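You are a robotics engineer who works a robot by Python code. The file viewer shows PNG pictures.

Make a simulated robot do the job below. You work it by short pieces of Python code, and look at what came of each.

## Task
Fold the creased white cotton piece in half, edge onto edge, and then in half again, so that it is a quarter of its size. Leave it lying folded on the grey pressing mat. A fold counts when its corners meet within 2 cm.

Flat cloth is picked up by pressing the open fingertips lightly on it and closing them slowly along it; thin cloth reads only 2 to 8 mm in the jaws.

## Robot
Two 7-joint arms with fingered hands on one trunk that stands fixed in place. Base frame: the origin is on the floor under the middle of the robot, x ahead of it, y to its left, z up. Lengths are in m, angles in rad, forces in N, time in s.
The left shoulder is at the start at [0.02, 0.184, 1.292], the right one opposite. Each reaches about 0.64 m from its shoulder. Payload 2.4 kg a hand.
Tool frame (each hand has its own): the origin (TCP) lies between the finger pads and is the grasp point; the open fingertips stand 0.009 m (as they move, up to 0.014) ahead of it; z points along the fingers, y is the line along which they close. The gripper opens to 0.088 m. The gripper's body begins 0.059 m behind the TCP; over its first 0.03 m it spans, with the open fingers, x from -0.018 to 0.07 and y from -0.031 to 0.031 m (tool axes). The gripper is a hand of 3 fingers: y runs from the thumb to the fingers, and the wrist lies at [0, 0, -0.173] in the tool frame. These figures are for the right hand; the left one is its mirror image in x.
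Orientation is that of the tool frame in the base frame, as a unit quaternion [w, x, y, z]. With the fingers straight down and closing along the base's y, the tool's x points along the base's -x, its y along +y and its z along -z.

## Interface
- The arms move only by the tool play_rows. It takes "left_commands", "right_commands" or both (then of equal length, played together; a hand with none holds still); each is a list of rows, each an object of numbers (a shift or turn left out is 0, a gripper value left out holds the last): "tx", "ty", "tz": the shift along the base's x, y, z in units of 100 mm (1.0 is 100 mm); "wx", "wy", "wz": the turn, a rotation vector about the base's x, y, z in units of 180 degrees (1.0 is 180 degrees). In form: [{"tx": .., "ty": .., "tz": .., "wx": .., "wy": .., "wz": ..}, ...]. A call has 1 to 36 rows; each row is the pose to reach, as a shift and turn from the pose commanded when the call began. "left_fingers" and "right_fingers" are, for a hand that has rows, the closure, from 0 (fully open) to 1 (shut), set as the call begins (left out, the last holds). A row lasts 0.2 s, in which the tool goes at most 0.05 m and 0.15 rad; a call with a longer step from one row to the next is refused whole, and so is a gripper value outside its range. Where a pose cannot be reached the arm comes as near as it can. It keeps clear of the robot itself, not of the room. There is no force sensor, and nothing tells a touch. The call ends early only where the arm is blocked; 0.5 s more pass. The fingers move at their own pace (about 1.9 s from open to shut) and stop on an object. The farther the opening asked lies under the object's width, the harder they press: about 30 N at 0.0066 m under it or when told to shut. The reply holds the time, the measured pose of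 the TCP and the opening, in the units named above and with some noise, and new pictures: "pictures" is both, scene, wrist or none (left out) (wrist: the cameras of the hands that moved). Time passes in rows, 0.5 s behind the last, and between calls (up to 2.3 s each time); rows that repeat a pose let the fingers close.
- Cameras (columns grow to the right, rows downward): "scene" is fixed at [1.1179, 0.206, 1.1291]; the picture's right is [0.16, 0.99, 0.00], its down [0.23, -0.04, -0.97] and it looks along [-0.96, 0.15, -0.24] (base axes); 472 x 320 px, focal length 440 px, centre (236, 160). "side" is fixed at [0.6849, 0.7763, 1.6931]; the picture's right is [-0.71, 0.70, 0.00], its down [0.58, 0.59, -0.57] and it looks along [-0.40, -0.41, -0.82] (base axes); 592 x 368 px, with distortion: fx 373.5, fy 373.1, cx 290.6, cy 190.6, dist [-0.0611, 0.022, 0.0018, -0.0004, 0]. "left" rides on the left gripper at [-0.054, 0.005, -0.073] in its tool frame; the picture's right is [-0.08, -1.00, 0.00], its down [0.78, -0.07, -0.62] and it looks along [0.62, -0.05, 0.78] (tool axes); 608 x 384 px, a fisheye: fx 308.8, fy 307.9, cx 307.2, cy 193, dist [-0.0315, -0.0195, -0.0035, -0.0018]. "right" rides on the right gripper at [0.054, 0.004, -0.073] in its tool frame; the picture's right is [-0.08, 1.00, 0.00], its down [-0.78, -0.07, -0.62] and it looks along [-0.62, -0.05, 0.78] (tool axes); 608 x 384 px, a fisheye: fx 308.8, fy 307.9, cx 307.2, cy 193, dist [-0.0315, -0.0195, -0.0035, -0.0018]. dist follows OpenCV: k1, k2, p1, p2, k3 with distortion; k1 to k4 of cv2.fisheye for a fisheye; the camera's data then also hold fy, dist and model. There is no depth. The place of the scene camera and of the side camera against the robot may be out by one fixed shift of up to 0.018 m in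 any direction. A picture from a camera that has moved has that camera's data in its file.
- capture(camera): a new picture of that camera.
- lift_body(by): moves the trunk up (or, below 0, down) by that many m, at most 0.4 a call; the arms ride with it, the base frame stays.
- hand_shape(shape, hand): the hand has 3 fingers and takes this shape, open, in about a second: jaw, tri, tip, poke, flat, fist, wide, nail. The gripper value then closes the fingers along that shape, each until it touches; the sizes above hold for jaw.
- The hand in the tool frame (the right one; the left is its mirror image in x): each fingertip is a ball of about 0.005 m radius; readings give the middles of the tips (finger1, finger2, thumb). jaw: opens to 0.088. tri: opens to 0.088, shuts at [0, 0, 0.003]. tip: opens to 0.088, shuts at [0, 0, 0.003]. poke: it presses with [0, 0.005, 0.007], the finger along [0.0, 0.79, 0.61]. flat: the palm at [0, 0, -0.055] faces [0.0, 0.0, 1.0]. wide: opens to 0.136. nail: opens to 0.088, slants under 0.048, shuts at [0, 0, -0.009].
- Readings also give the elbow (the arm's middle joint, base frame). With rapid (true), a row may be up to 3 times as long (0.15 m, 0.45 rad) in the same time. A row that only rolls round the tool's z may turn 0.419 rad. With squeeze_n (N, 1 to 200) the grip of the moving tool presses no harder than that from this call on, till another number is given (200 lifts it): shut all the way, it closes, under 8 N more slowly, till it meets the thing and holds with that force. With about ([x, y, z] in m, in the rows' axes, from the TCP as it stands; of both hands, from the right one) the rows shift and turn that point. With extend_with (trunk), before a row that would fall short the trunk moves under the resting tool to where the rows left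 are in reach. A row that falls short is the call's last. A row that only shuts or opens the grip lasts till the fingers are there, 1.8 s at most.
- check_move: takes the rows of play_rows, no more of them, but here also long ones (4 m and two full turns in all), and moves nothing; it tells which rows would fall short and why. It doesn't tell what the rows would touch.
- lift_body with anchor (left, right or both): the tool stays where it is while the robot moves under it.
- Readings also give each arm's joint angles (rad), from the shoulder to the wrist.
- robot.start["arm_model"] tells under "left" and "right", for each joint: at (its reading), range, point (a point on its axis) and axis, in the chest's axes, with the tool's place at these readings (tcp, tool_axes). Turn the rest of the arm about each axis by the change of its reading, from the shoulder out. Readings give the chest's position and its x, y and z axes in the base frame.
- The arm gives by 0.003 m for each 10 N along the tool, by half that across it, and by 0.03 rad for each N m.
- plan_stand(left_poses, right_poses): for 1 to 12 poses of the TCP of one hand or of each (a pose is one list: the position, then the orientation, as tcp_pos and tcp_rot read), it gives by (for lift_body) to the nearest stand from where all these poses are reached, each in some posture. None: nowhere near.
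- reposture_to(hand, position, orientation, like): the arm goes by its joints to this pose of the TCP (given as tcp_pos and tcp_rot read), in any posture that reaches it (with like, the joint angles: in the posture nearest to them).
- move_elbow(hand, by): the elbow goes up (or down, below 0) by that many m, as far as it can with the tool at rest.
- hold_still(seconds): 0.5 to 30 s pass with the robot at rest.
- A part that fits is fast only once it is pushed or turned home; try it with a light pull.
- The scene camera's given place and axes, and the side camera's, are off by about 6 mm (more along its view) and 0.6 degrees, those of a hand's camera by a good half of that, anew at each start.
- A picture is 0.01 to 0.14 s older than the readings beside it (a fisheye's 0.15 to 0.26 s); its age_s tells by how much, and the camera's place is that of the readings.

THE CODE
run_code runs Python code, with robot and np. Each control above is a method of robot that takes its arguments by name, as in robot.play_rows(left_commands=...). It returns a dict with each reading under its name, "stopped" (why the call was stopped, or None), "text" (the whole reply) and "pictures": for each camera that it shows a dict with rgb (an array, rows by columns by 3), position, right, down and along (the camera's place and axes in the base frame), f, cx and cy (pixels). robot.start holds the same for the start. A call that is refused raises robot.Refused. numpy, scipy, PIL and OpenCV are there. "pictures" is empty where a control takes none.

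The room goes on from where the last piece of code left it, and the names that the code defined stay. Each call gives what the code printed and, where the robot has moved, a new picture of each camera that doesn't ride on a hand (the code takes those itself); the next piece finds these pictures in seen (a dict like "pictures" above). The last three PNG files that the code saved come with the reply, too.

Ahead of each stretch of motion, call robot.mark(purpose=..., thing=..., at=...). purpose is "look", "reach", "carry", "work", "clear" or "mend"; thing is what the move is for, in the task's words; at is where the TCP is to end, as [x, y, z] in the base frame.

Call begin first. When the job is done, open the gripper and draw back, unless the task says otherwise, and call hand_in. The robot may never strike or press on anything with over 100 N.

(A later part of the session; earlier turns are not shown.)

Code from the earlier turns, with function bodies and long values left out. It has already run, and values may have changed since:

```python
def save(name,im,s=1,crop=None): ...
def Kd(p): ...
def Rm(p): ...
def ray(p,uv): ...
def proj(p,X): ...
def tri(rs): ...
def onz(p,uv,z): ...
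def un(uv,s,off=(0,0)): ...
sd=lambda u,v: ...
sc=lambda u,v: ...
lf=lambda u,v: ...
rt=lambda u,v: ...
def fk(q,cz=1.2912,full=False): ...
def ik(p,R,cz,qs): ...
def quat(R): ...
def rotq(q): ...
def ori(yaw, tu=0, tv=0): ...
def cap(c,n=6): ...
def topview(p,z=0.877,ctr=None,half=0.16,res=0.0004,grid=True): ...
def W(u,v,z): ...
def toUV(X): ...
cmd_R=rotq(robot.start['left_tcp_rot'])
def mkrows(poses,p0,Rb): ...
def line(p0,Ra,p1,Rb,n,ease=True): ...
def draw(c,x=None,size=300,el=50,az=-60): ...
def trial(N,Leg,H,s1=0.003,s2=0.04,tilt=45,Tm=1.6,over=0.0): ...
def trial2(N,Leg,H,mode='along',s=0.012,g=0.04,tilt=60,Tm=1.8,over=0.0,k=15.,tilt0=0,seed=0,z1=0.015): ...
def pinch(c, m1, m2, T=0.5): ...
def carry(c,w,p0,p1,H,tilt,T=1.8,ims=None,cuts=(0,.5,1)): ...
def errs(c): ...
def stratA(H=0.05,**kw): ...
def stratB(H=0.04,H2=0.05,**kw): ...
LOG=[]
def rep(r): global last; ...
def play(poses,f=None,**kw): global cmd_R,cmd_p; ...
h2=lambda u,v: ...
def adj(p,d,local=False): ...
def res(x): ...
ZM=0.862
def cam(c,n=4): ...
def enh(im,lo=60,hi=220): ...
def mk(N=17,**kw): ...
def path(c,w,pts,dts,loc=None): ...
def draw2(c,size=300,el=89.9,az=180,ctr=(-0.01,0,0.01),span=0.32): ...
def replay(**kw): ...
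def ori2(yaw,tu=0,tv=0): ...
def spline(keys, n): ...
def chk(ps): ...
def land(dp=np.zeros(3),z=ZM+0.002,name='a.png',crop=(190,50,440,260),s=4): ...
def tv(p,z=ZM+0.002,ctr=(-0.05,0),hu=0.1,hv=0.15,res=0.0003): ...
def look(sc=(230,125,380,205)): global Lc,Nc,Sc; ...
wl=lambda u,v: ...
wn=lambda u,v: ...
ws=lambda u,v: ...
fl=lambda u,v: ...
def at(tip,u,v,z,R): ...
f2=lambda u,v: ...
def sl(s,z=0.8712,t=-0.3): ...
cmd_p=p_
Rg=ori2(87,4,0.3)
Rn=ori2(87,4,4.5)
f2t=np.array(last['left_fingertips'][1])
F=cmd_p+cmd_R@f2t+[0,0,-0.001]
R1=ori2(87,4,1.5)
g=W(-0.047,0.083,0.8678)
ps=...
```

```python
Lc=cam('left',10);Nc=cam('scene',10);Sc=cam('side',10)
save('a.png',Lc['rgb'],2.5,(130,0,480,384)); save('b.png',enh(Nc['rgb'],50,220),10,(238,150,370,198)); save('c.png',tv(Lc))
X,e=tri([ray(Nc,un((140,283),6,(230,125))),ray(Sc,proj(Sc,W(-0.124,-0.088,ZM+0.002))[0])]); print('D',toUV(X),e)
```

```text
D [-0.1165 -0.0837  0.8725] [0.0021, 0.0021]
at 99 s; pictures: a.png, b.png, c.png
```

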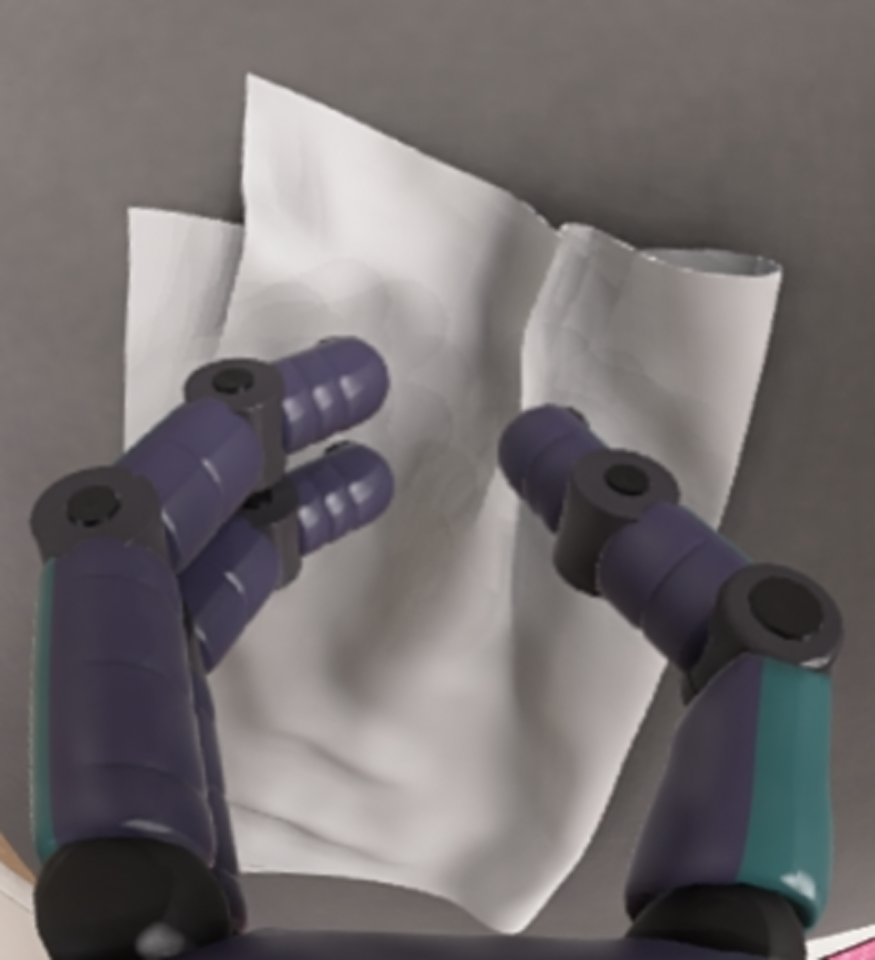

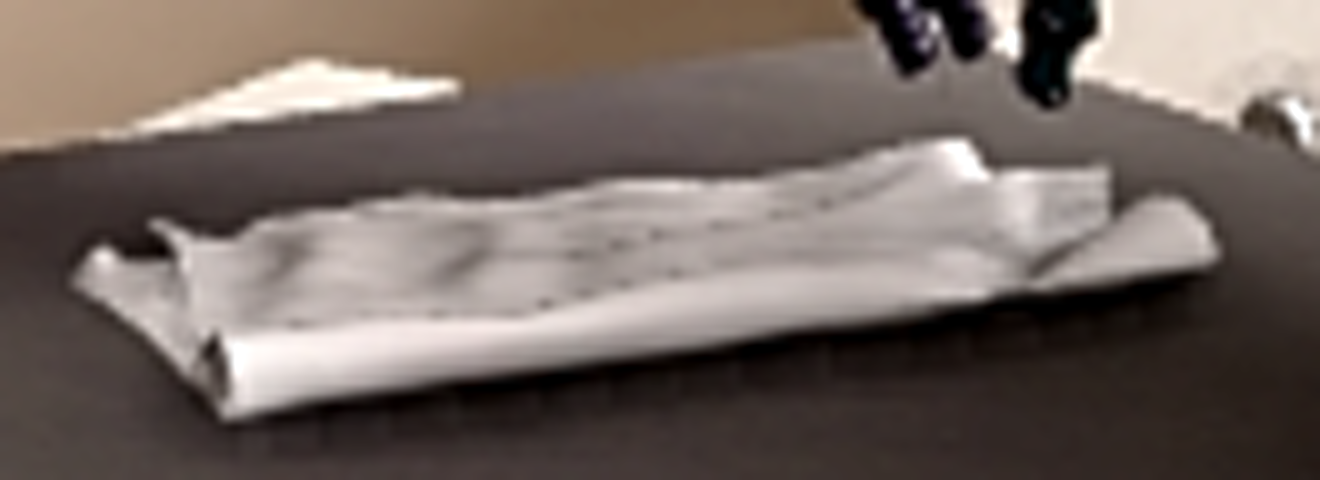

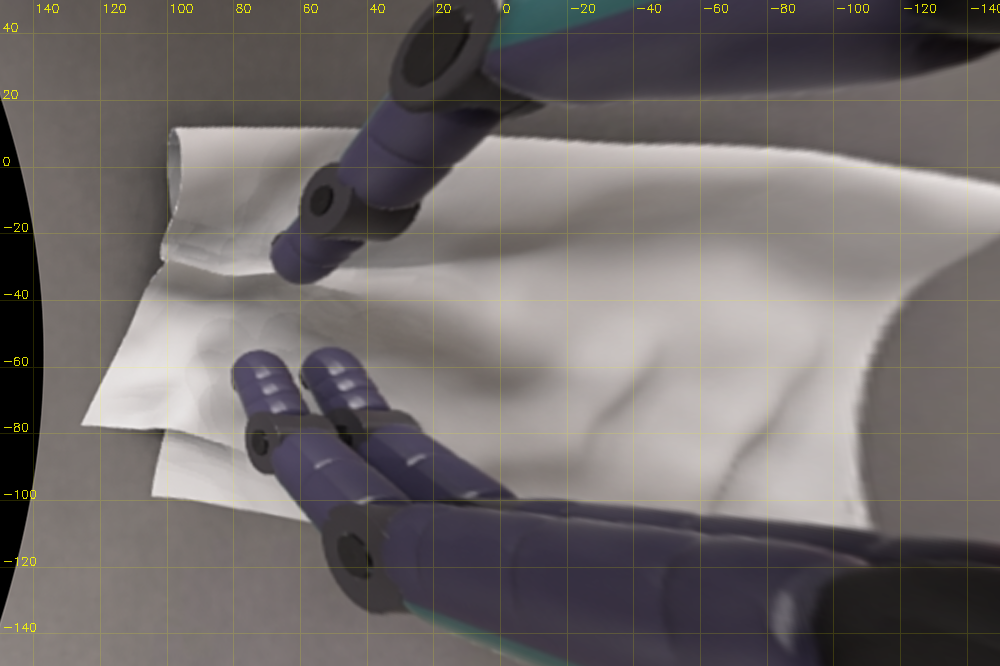

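```python
look()
print(cmd_p, toUV(cmd_p))
```

```text
[0.2658 0.5544 0.905 ] [-0.047  0.083  0.905]
at 99 s; pictures: a.png, b.png, c.png
```

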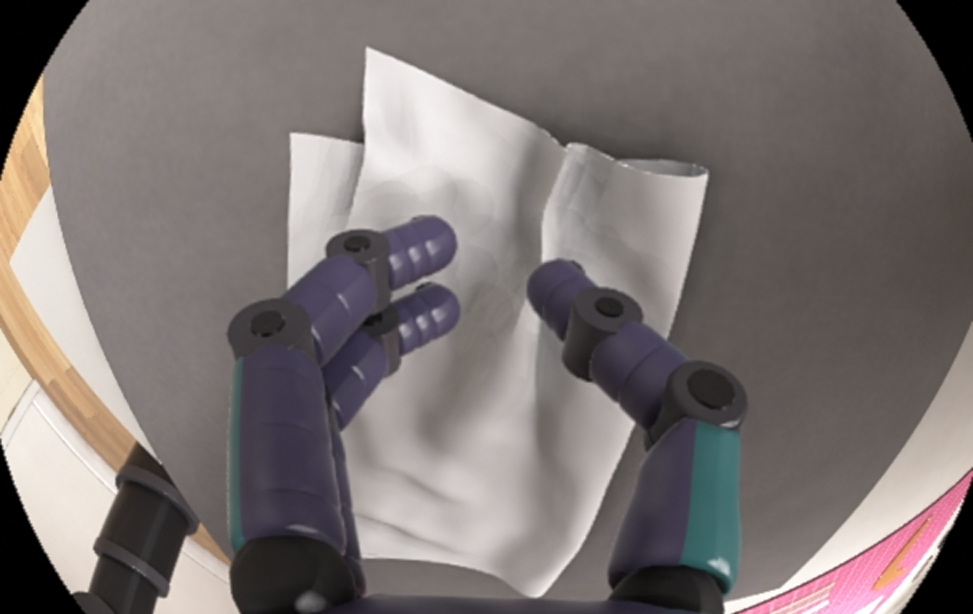

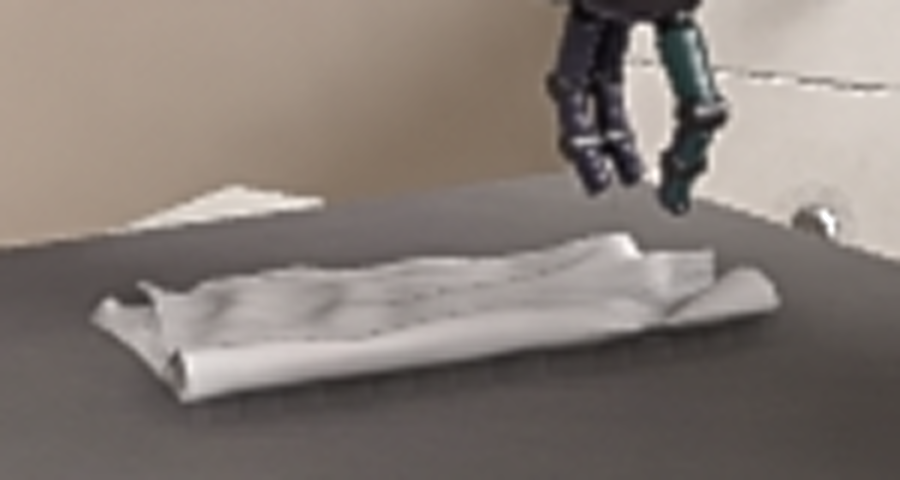

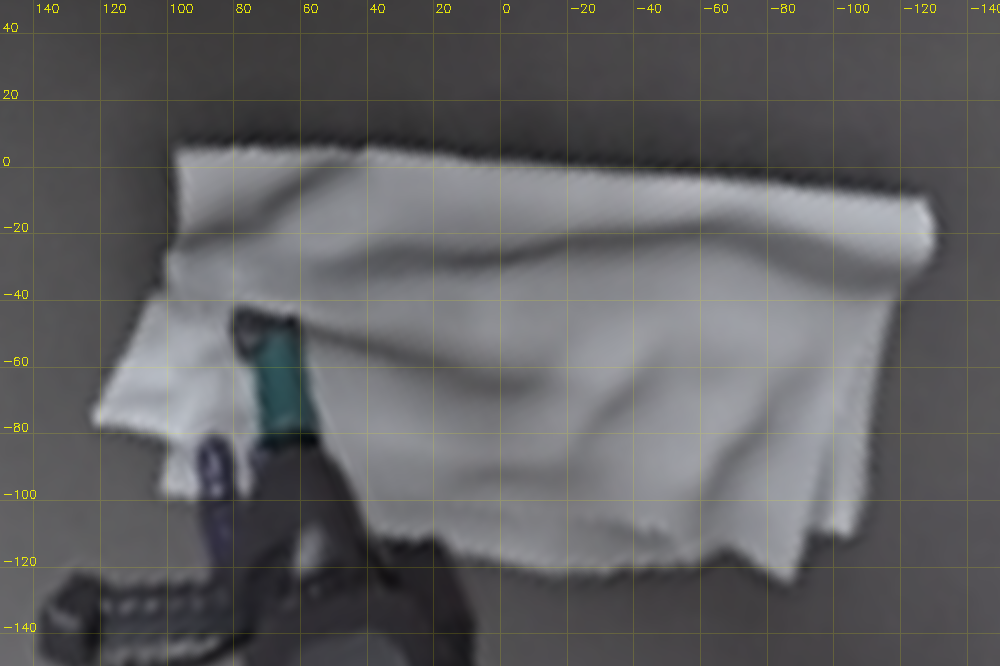

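```python
R0=ori2(-11.6,0,-0.4)
robot.mark(purpose='mend',thing='white cotton piece',at=[float(x) for x in W(-0.078,0.0265,0.8712)])
ps=spline([(W(-0.068,0.045,0.908),ori2(15,1,0)),(W(-0.078,0.0265,0.892),R0)],17)
if chk(ps):
    play(ps,f=0.0,squeeze_n=200)
look(); land(dp=np.array([0,0,-0.02]),z=ZM+0.005,crop=(100,20,520,340),s=2.4)
```

```text
every row is in reach
left fingertips at the last pose, as now bent (base frame): [[0.259, 0.51, 0.888], [0.243, 0.508, 0.889], [0.255, 0.473, 0.889]]
t 102.8 stop None uvz [-0.078   0.0264  0.8921] err mm [-0.  -0.1  0.1] rot err [ 0.005  0.001 -0.004] open 0.0879
 tips tool [[-0.0078, 0.0481, 0.0041], [0.0075, 0.0494, 0.0041], [0.0006, -0.0495, 0.0029]] tips uvz [[-0.0605, 0.0719, 0.8879], [-0.0753, 0.0763, 0.8879], [-0.0888, -0.0219, 0.8893]]
 q [2.225, 1.557, 0.661, 1.37, 1.634, 1.323, -1.665] elbow [0.0473, 0.4244, 1.1162] chest [-0.0, 0.0, 1.1226]
at 103 s; pictures: scene, side, b.png, c.png, a.png
```

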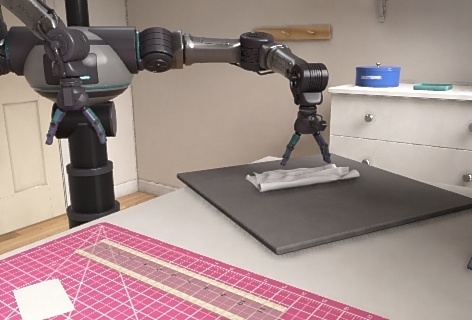

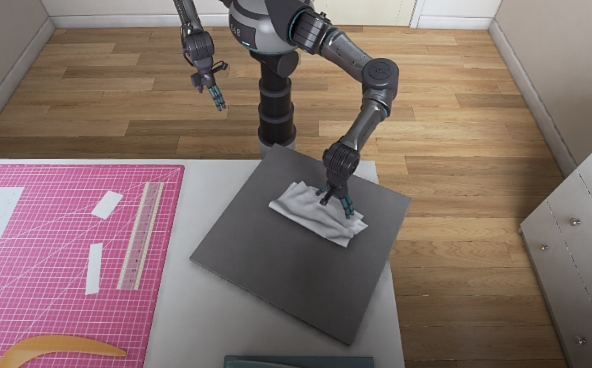

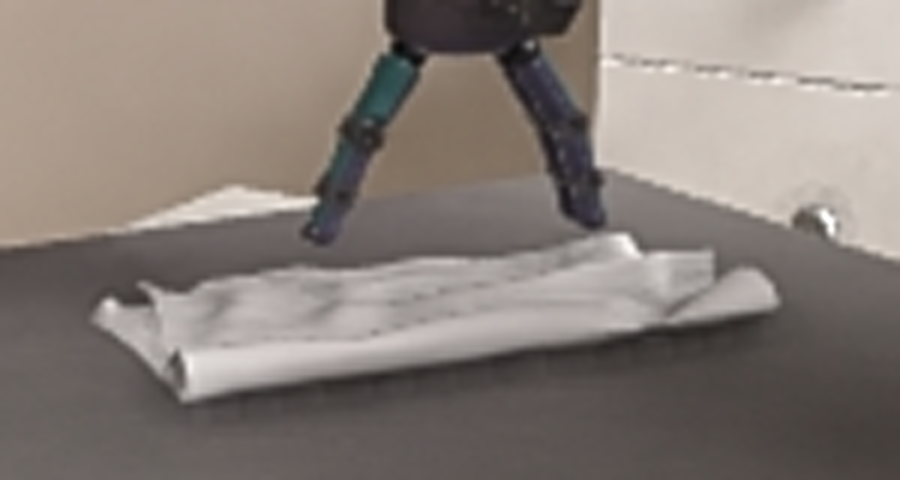

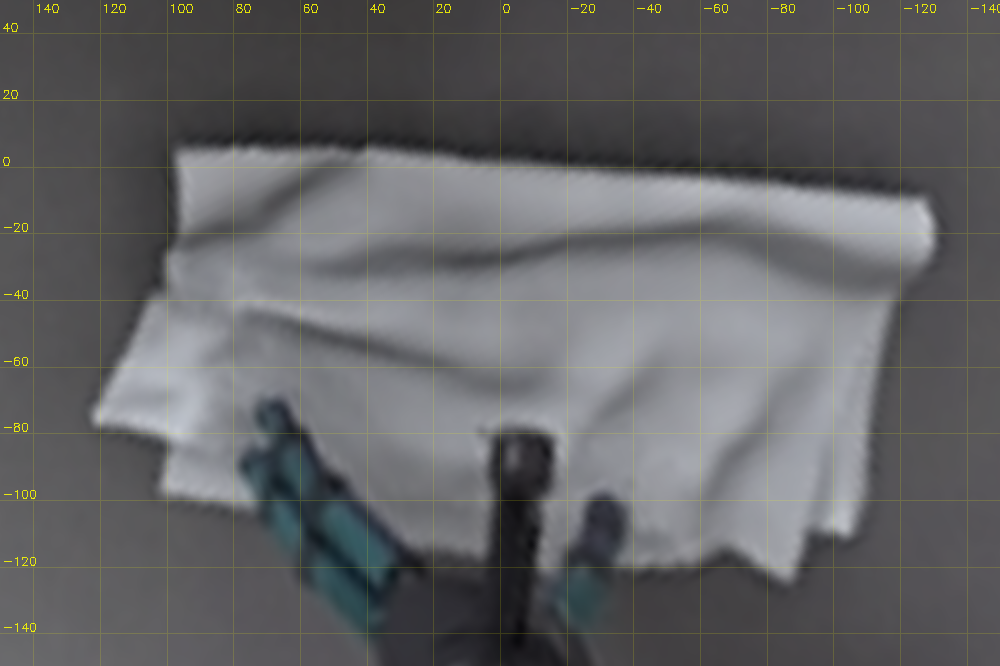

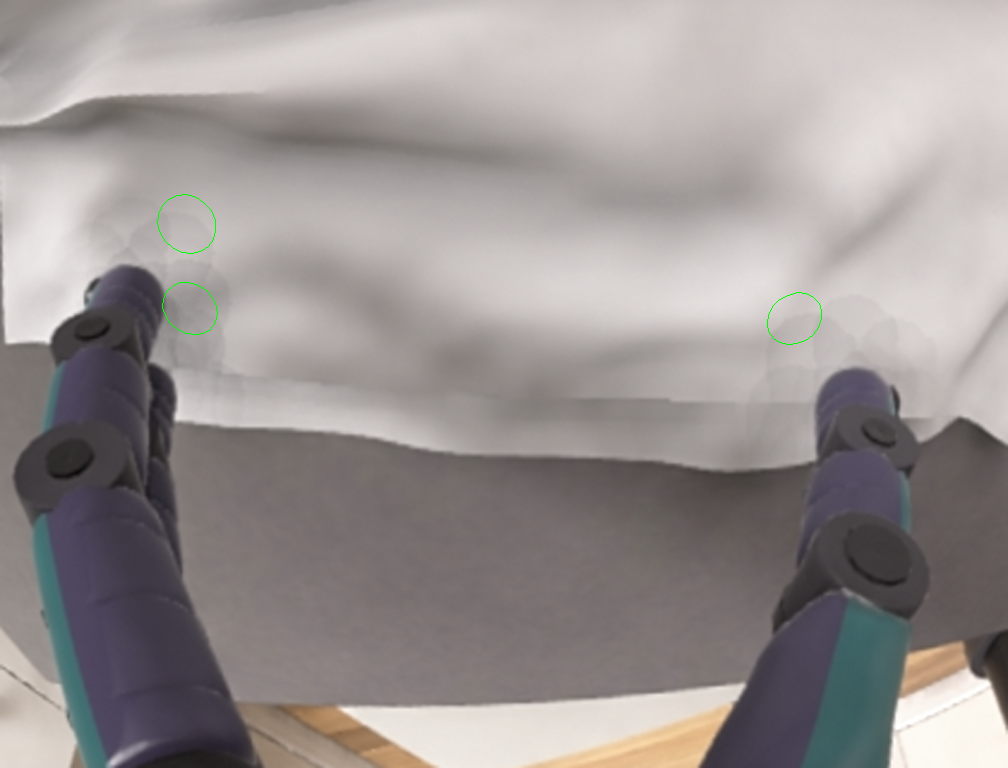

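```python
zt=0.8713
robot.mark(purpose='mend',thing='white cotton piece',at=[float(x) for x in W(-0.085,0.006,zt)])
Ra=ori2(-11.6,0,0.3); Rb=ori2(-2.6,0,0.3)
ps=[(W(-0.078,0.0265,0.882),Ra),(W(-0.078,0.0265,0.874),Ra),(W(-0.078,0.0265,zt),Ra)]
for a in np.linspace(0,1,7)[1:]:
    ps.append((W(-0.078-0.007*a,0.0265-0.0205*a,zt),ori2(-11.6+9*a,0,0.3)))
play(ps)
look()
```

```text
t 105.0 stop None uvz [-0.0847  0.0069  0.872 ] err mm [-0.   0.9  0.7] rot err [-0.003  0.001  0.002] open 0.0879
 tips tool [[-0.0078, 0.0481, 0.0041], [0.0087, 0.0485, 0.0034], [0.0006, -0.0495, 0.0029]] tips uvz [[-0.0749, 0.0546, 0.868], [-0.0913, 0.0557, 0.8687], [-0.0875, -0.0426, 0.869]]
 q [2.189, 1.557, 0.62, 1.471, 1.611, 1.241, -1.4] elbow [0.0479, 0.4221, 1.1153] chest [-0.0, 0.0, 1.1227]
at 105 s; pictures: scene, side, a.png, b.png, c.png
```

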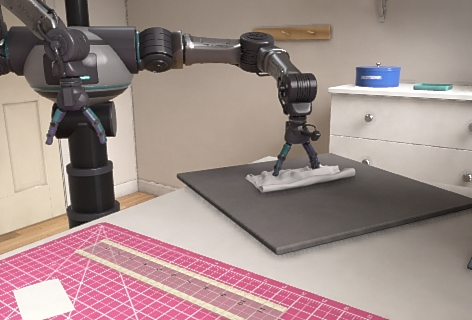

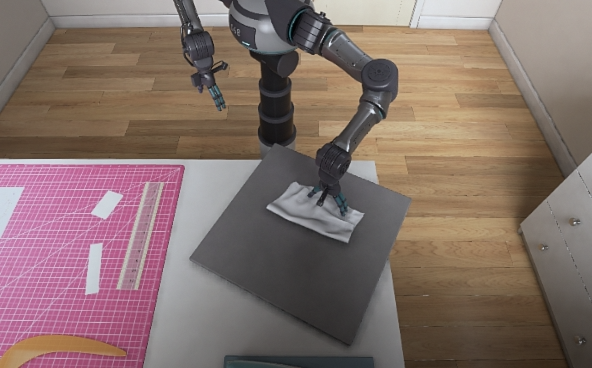

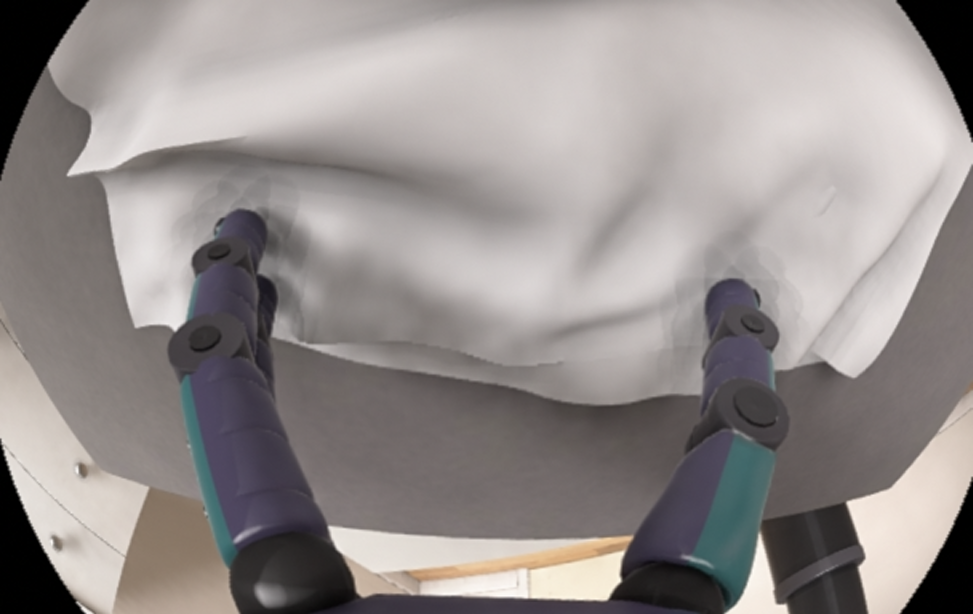

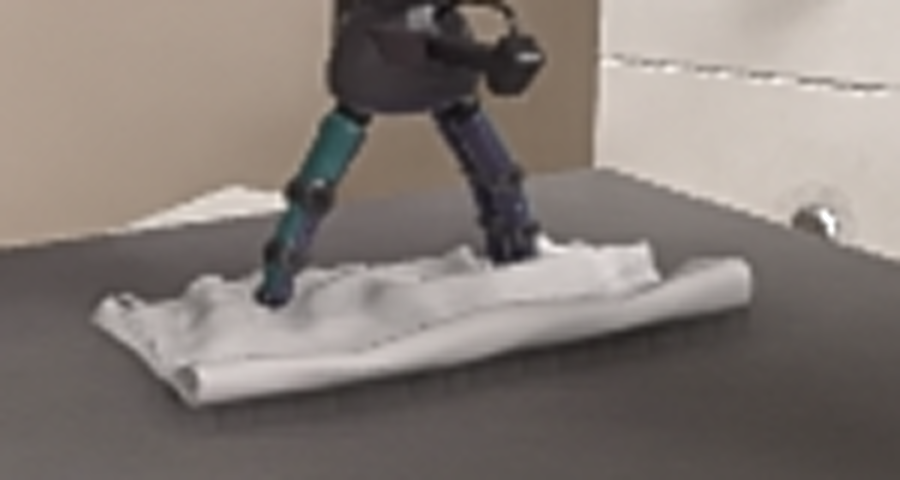

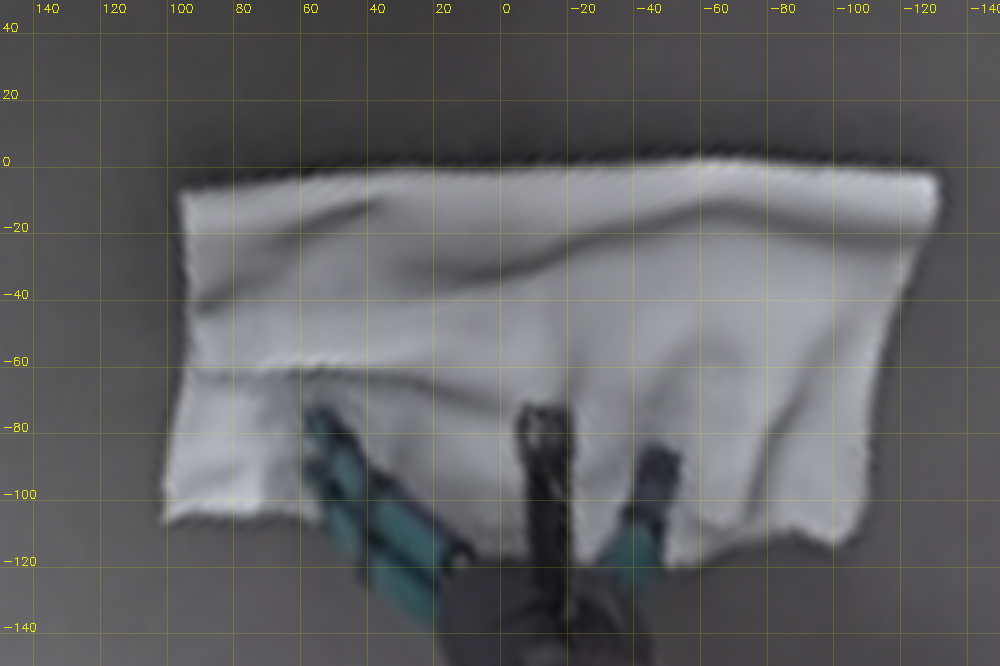

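```python
Lc=cam('left',6); Nc=cam('scene',10); Sc=cam('side',10)
save('a.png',Lc['rgb'],4,(20,20,270,260))
save('b.png',enh(Nc['rgb']),12,(295,150,370,190))
save('c.png',enh(Sc['rgb'],40,200),9,(255,170,375,255))
r1=ray(Lc,un((68,175),1.6)); r2=ray(Nc,un((647,243),6,(230,125)))
X,e=tri([r1,r2]); print(toUV(X),e)
for z in (0.866,0.87,0.875): print(z,toUV(onz(Lc,un((135,328),1.6),z)),toUV(onz(Lc,un((104,186),1.6),z)),toUV(onz(Lc,un((90,118),1.6),z)),toUV(onz(Lc,un((856,377),1.6),z)))
```

```text
[-0.0547  0.0931  0.8777] [0.0006, 0.0006]
0.866 [-0.1058  0.1025  0.866 ] [-0.0634  0.0949  0.866 ] [-0.0462  0.0949  0.866 ] [-0.1163 -0.1077  0.866 ]
0.87 [-0.1021  0.0978  0.87  ] [-0.0618  0.0906  0.87  ] [-0.0454  0.0906  0.87  ] [-0.1121 -0.1019  0.87  ]
0.875 [-0.0974  0.0919  0.875 ] [-0.0598  0.0852  0.875 ] [-0.0445  0.0852  0.875 ] [-0.1068 -0.0945  0.875 ]
at 105 s; pictures: a.png, b.png, c.png
```

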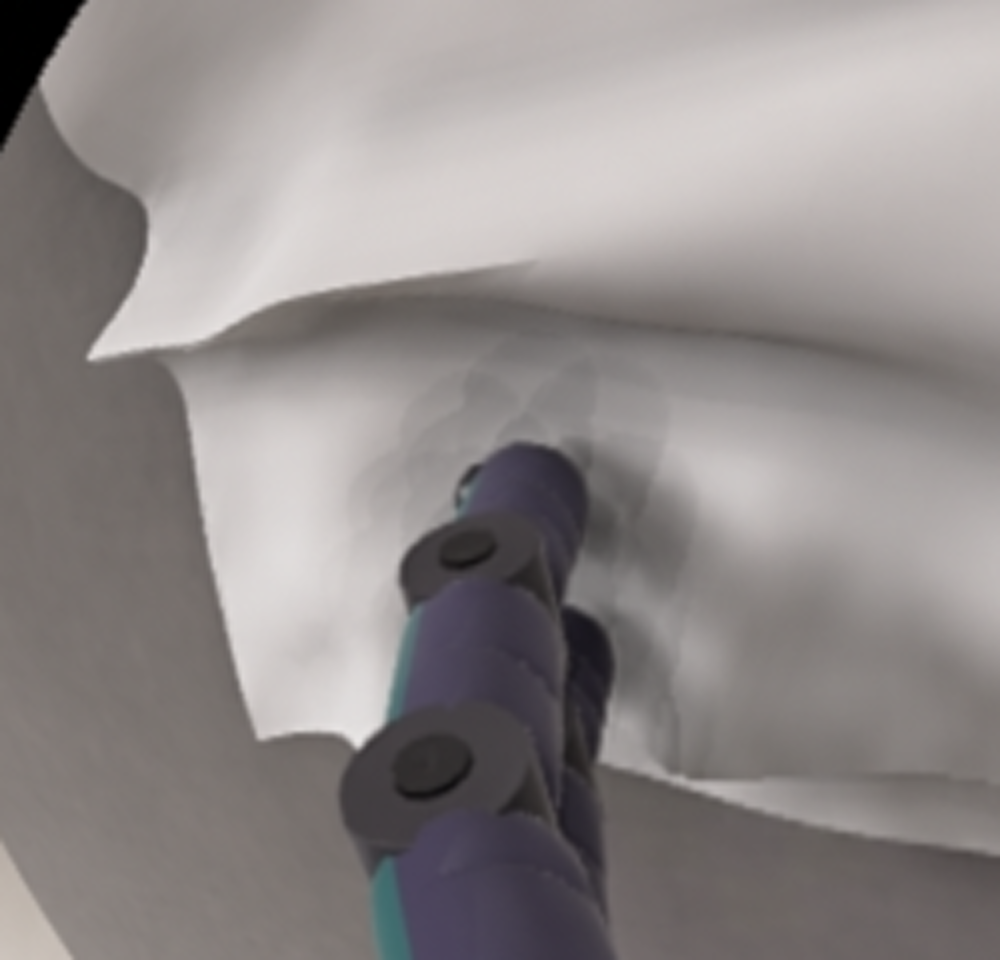

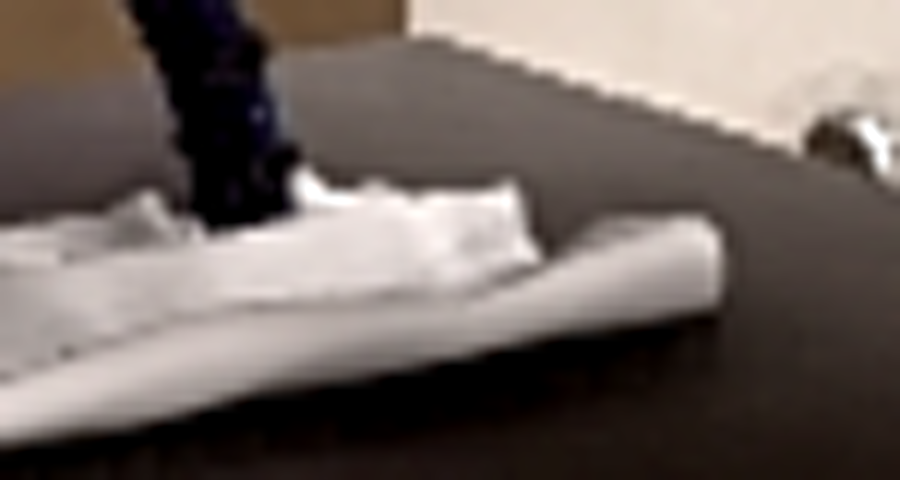

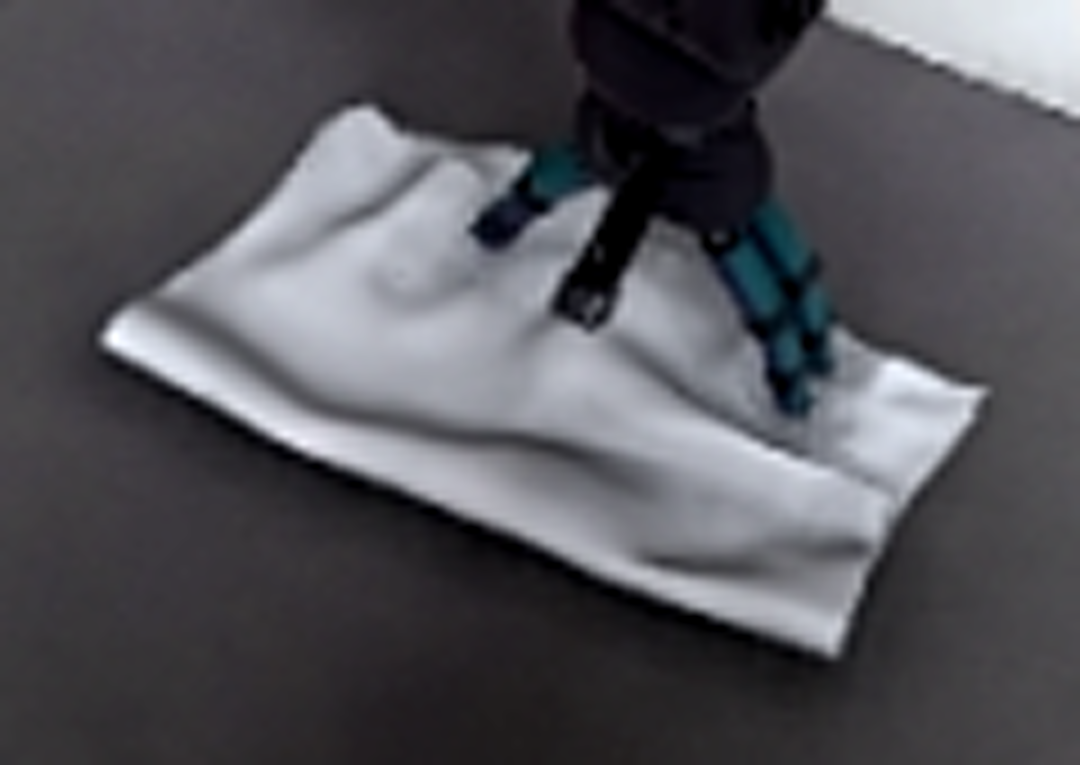

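```python
Rb=ori2(-2.6,0,0.3)
ps=[(W(-0.0835,0.003,zt),Rb),(W(-0.082,-0.0005,zt),Rb),(W(-0.082,-0.0005,0.878),Rb),(W(-0.080,0.003,0.895),Rb)]
play(ps)
robot.mark(purpose='mend',thing='white cotton piece',at=[float(x) for x in W(-0.05,0.066,0.8712)])
ps=spline([(W(-0.068,0.03,0.905),ori2(35,0,0)),(W(-0.05,0.066,0.897),ori2(85,0,0))],14)
if chk(ps): play(ps,f=0.62)
look(); land(z=ZM+0.005,crop=(130,20,480,300),s=2.8)
```

```text
t 106.4 stop None uvz [-0.0794  0.0025  0.8961] err mm [ 0.7 -0.3  1.1] rot err [-0.003 -0.001  0.004] open 0.0878
 tips tool [[-0.0078, 0.0481, 0.0041], [0.0087, 0.0485, 0.0034], [0.0006, -0.0495, 0.0029]] tips uvz [[-0.0696, 0.0503, 0.8921], [-0.0861, 0.0513, 0.8928], [-0.0821, -0.0469, 0.8931]]
 q [2.25, 1.567, 0.67, 1.489, 1.588, 1.351, -1.386] elbow [0.0462, 0.4225, 1.1159] chest [-0.0, 0.0001, 1.1226]
every row is in reach
left fingertips at the last pose, as now bent (base frame): [[0.218, 0.535, 0.893], [0.222, 0.519, 0.894], [0.317, 0.549, 0.894]]
t 109.6 stop None uvz [-0.0496  0.0659  0.8975] err mm [ 0.4 -0.   0.5] rot err [0.    0.    0.002] open 0.0335
 tips tool [[-0.0081, 0.0224, 0.0045], [0.0082, 0.0221, 0.0042], [-0.0002, -0.0235, 0.0036]] tips uvz [[-0.0713, 0.0758, 0.893], [-0.0724, 0.0596, 0.8933], [-0.0262, 0.0641, 0.8939]]
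 q [2.023, 1.326, 0.614, 0.937, 1.979, 1.232, -0.284] elbow [0.0924, 0.4149, 1.1359] chest [-0.0, 0.0001, 1.1226]
at 110 s; pictures: scene, side, b.png, c.png, a.png
```

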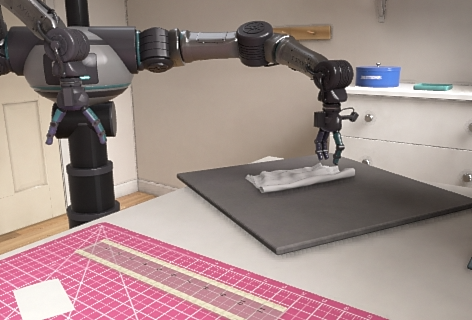

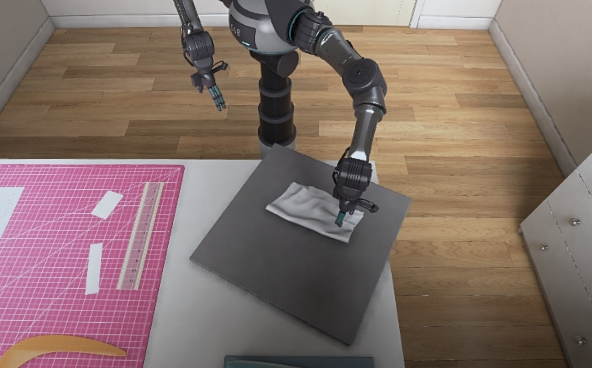

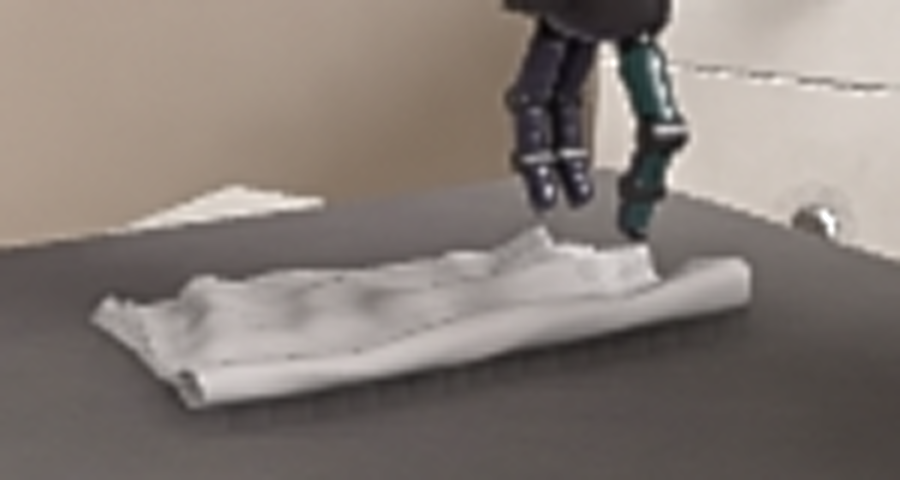

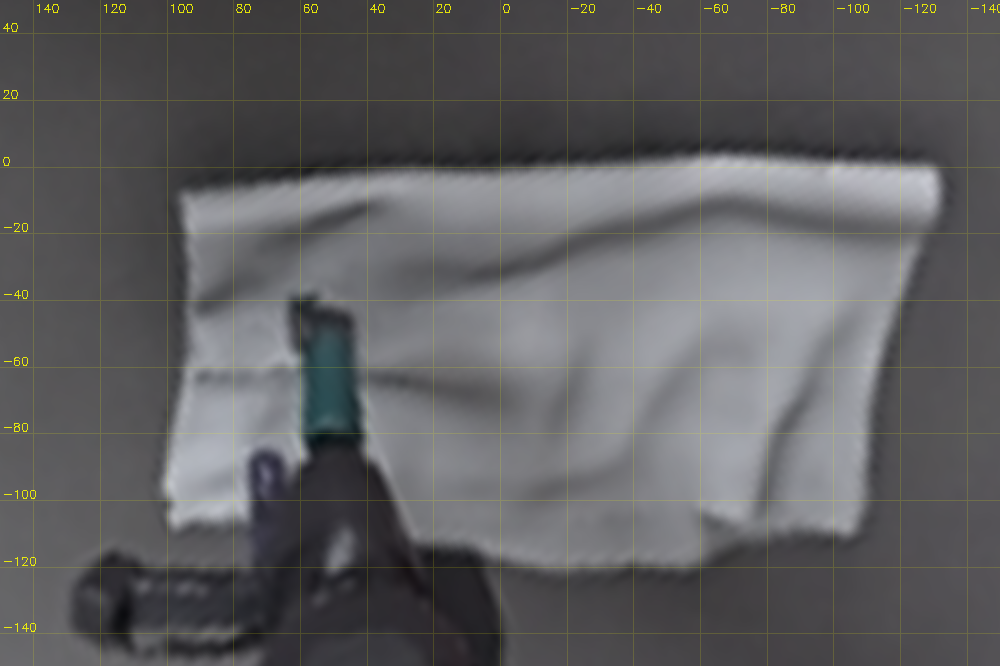

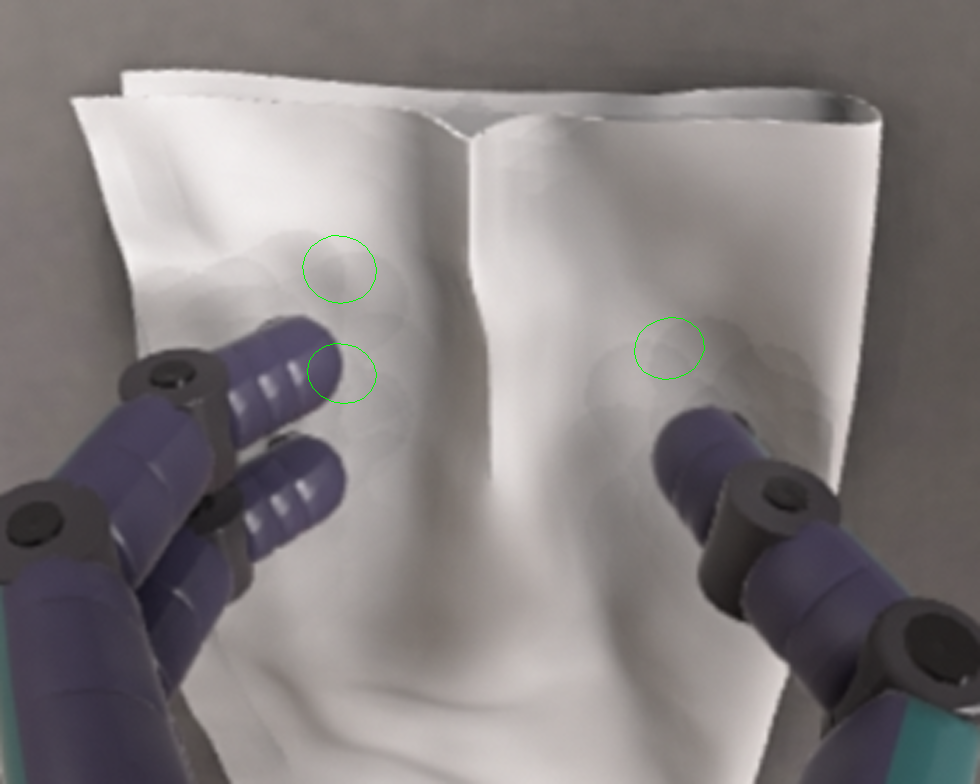

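```python
Rc=ori2(87,0,0.8)
robot.mark(purpose='mend',thing='white cotton piece',at=[float(x) for x in W(-0.046,0.068,0.8714)])
play([(W(-0.055,0.070,0.886),Rc),(W(-0.057,0.071,0.876),Rc),(W(-0.057,0.071,0.8716),Rc)])
play([(W(-0.052,0.070,0.8716),Rc),(W(-0.0475,0.069,0.8716),Rc),(W(-0.046,0.068,0.8716),Rc)],f=0.42)
look()
```

```text
t 110.6 stop None uvz [-0.0566  0.0709  0.8726] err mm [0.4 0.  1. ] rot err [0.    0.002 0.   ] open 0.0334
 tips tool [[-0.0081, 0.0224, 0.0045], [0.0082, 0.0221, 0.0042], [-0.0002, -0.0235, 0.0036]] tips uvz [[-0.0786, 0.0802, 0.8685], [-0.0792, 0.0639, 0.8687], [-0.0332, 0.0699, 0.8686]]
 q [1.878, 1.297, 0.62, 0.88, 2.086, 1.159, -0.314] elbow [0.1024, 0.4091, 1.1227] chest [-0.0, -0.0001, 1.1226]
t 111.6 stop None uvz [-0.0461  0.069   0.8723] err mm [-0.4  0.9  0.7] rot err [-0.001  0.003  0.   ] open 0.0517
 tips tool [[-0.008, 0.0297, 0.004], [0.0082, 0.0315, 0.0045], [-0.0006, -0.0349, 0.0027]] tips uvz [[-0.0754, 0.0786, 0.8688], [-0.0781, 0.0625, 0.8683], [-0.0113, 0.0678, 0.869]]
 q [1.787, 1.23, 0.649, 0.778, 2.171, 1.166, -0.36] elbow [0.1178, 0.4018, 1.1208] chest [-0.0, -0.0001, 1.1226]
at 112 s; pictures: scene, side, a.png, b.png, c.png
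```

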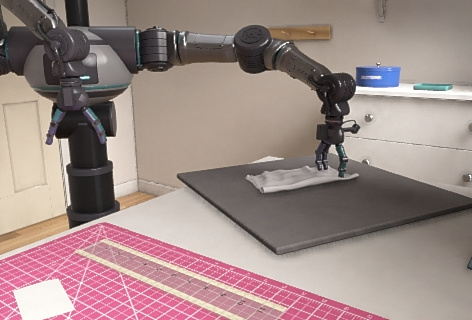

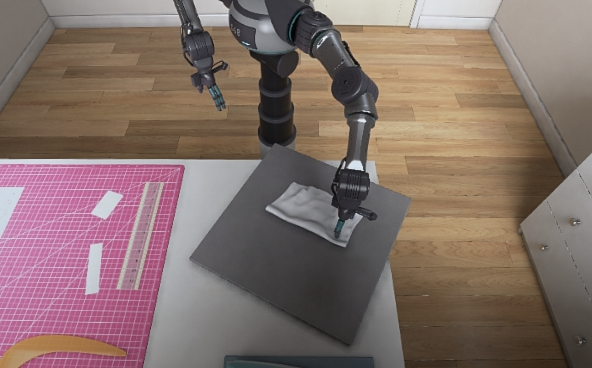

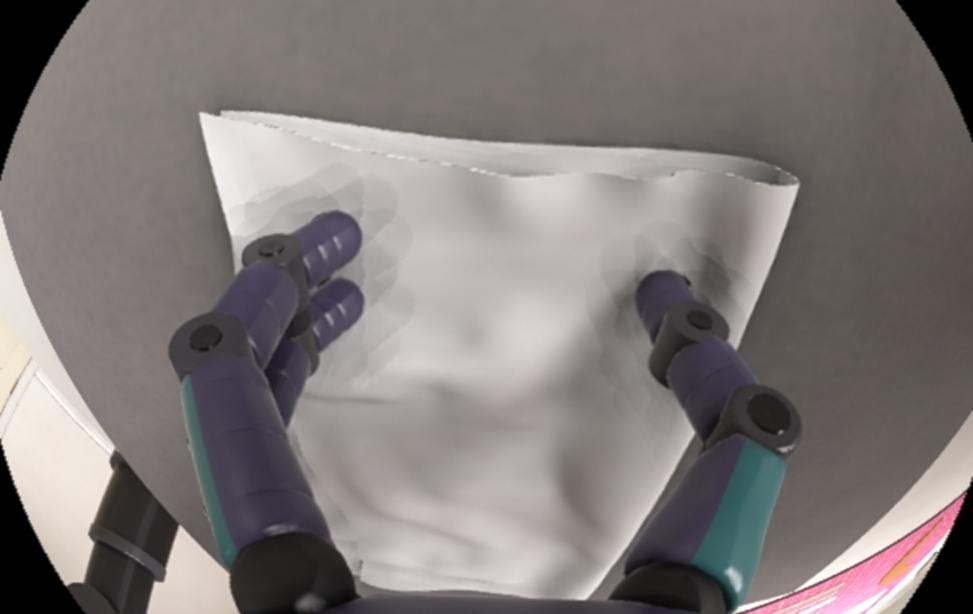

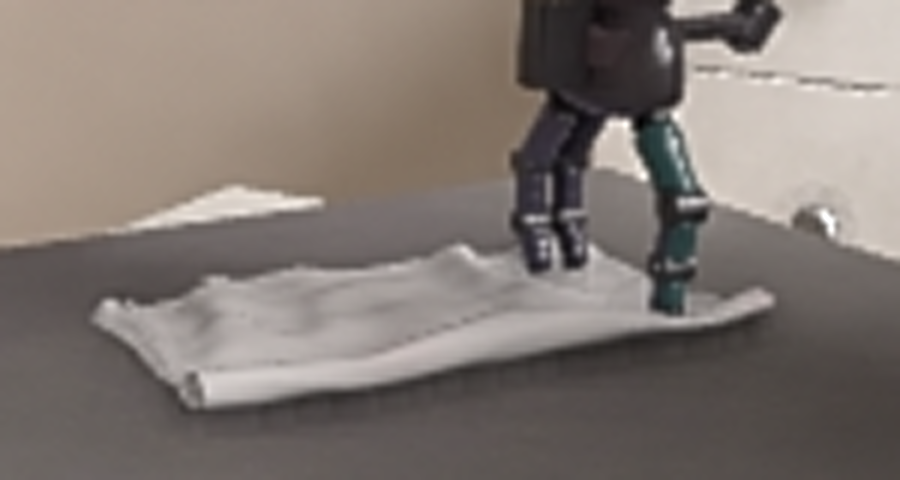

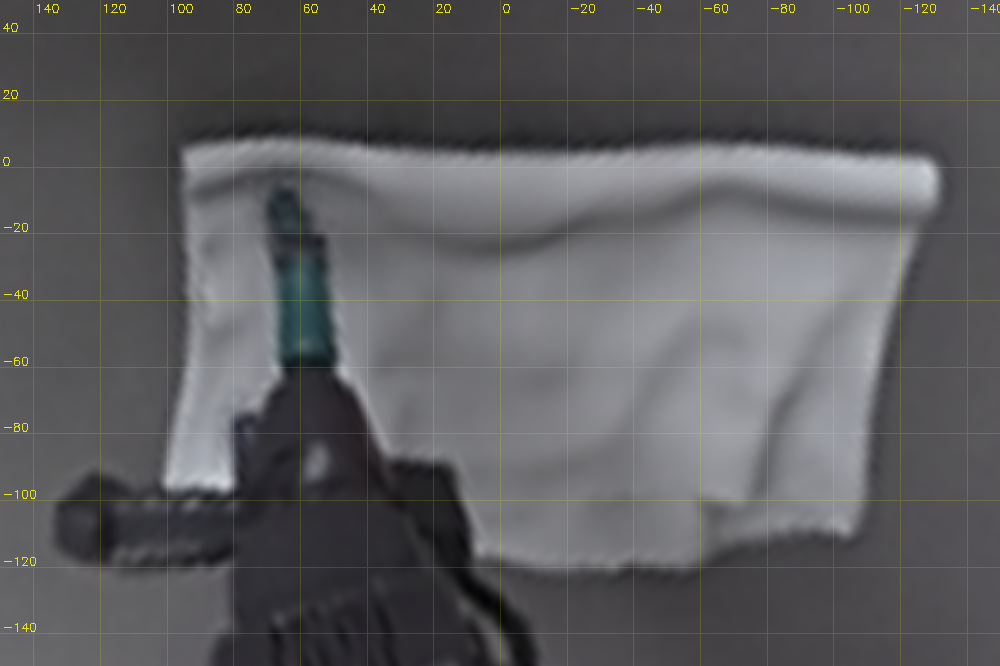

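```python
Lc=cam('left',6); Nc=cam('scene',10); Sc=cam('side',10)
save('a.png',enh(Lc['rgb'],80,230),3,(110,50,520,150))
save('b.png',enh(Nc['rgb']),14,(240,165,300,200))
for px in [(221,110),(300,118),(400,133),(500,142),(600,146),(700,153),(770,166)]:
    print('lower',px,toUV(onz(Lc,un(px,1.6),0.8635)))
for px in [(199,113),(300,135),(400,157),(500,174),(600,174),(700,172),(798,183)]:
    print('top',px,toUV(onz(Lc,un(px,1.6),0.866)),toUV(onz(Lc,un(px,1.6),0.870)))
print(toUV(Lc['position']))
```

```text
lower (221, 110) [-0.0988  0.1039  0.8635]
lower (300, 118) [-0.0821  0.1006  0.8635]
lower (400, 133) [-0.0637  0.097   0.8635]
lower (500, 142) [-0.0464  0.0956  0.8635]
lower (600, 146) [-0.0289  0.0962  0.8635]
lower (700, 153) [-0.0098  0.0973  0.8635]
lower (770, 166) [0.0062 0.0972 0.8635]
top (199, 113) [-0.1025  0.1046  0.866 ] [-0.0997  0.1056  0.87  ]
top (300, 135) [-0.0814  0.0981  0.866 ] [-0.0797  0.0994  0.87  ]
top (400, 157) [-0.0634  0.0933  0.866 ] [-0.0626  0.0949  0.87  ]
top (500, 174) [-0.0461  0.0906  0.866 ] [-0.0462  0.0922  0.87  ]
top (600, 174) [-0.0288  0.0918  0.866 ] [-0.0298  0.0934  0.87  ]
top (700, 172) [-0.0101  0.0944  0.866 ] [-0.012   0.0959  0.87  ]
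top (798, 183) [0.0125 0.0957 0.866 ] [0.0094 0.0971 0.87  ]
[-0.0476  0.1237  0.9449]
at 112 s; pictures: a.png, b.png
```

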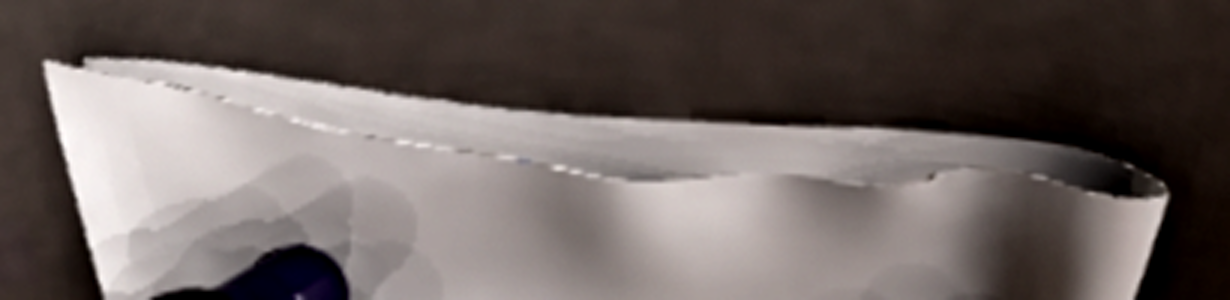

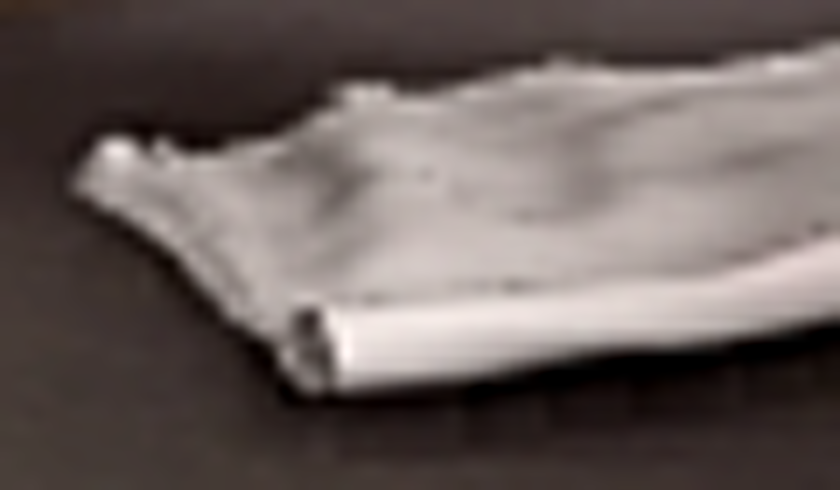

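```python
play([(W(-0.0465,0.0655,0.8716),Rc),(W(-0.047,0.0635,0.8716),Rc),(W(-0.047,0.0635,0.878),Rc),(W(-0.047,0.0645,0.890),Rc)])
robot.mark(purpose='reach',thing='white cotton piece',at=[float(x) for x in W(-0.052,0.076,0.870)])
ps=spline([(W(-0.049,0.070,0.898),ori2(45,0,0)),(W(-0.052,0.076,0.888),ori2(2,0,0))],14)
if chk(ps): play(ps,f=0.69)
look(); land(z=ZM+0.002,crop=(100,20,420,300),s=3)
for t in LOG:
    import re
    m=re.search(r'open[a-z_]*[^0-9]*([0-9.]+)',t)
print(LOG[-1])
```

```text
t 112.8 stop None uvz [-0.048   0.0647  0.8908] err mm [-1.  -0.1  0.8] rot err [-0.003  0.001 -0.001] open 0.0522
 tips tool [[-0.008, 0.0297, 0.004], [0.0082, 0.0315, 0.0045], [-0.0005, -0.0313, 0.0031]] tips uvz [[-0.0773, 0.0743, 0.8873], [-0.08, 0.0582, 0.8868], [-0.0168, 0.0635, 0.8872]]
 q [1.939, 1.278, 0.618, 0.874, 2.059, 1.215, -0.29] elbow [0.1054, 0.4107, 1.1317] chest [-0.0, 0.0, 1.1226]
every row is in reach
left fingertips at the last pose, as now bent (base frame): [[0.26, 0.577, 0.884], [0.245, 0.573, 0.884], [0.274, 0.516, 0.885]]
t 116.0 stop None uvz [-0.0523  0.0769  0.8882] err mm [-0.6  0.8  0.2] rot err [-0.     0.002  0.001] open 0.0263
 tips tool [[-0.0082, 0.0192, 0.0041], [0.008, 0.019, 0.0043], [0.0001, -0.0197, 0.0029]] tips uvz [[-0.0448, 0.0964, 0.8841], [-0.061, 0.0956, 0.8839], [-0.0517, 0.0572, 0.8853]]
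 q [1.881, 1.318, 0.721, 0.853, 2.007, 1.222, -1.799] elbow [0.1001, 0.4156, 1.1269] chest [-0.0, 0.0001, 1.1226]
time_s: 116.0
left_tcp_pos: [0.2626, 0.547, 0.8882]
left_tcp_rot: [-0.001, -0.172, 0.985, 0.0]
left_opening: 0.0263
left_shape: jaw
left_fingertips: [[-0.0082, 0.0192, 0.0041], [0.008, 0.019, 0.0043], [0.0001, -0.0197, 0.0029]]
left_joint angles: [1.881, 1.318, 0.721, 0.853, 2.007, 1.222, -1.799]
left_elbow: [0.1001, 0.4156, 1.1269]
right_tcp_pos: [0.2741, 0.0301, 0.9591]
right_tcp_rot: [0.001, 0.0, 1.0, 0.0]
right_opening: 0.0879
right_shape: jaw
right_fingertips: [[0.0076, 0.0492, 0.004], [-0.0081, 0.0485, 0.004], [0.0, -0.0497, 0.0026]]
right_joint angles: [2.33, -0.152, 0.831, 1.77, -0.7, -0.808, -0.328]
right_elbow: [0.2024, -0.127, 1.2694]
left joints allow a turn about the tool's z of: [1.222, -4.887]
trunk travel left (down, up): [-0.336, 0.494]
chest position: [-0.0, 0.0001, 1.1226]
chest axes: [[1.0, 0.0, -0.0002], [0.0, 1.0, -0.0002], [0.0002, 0.0002, 1.0]]
at 116 s; pictures: scene, side, b.png, c.png, a.png
```

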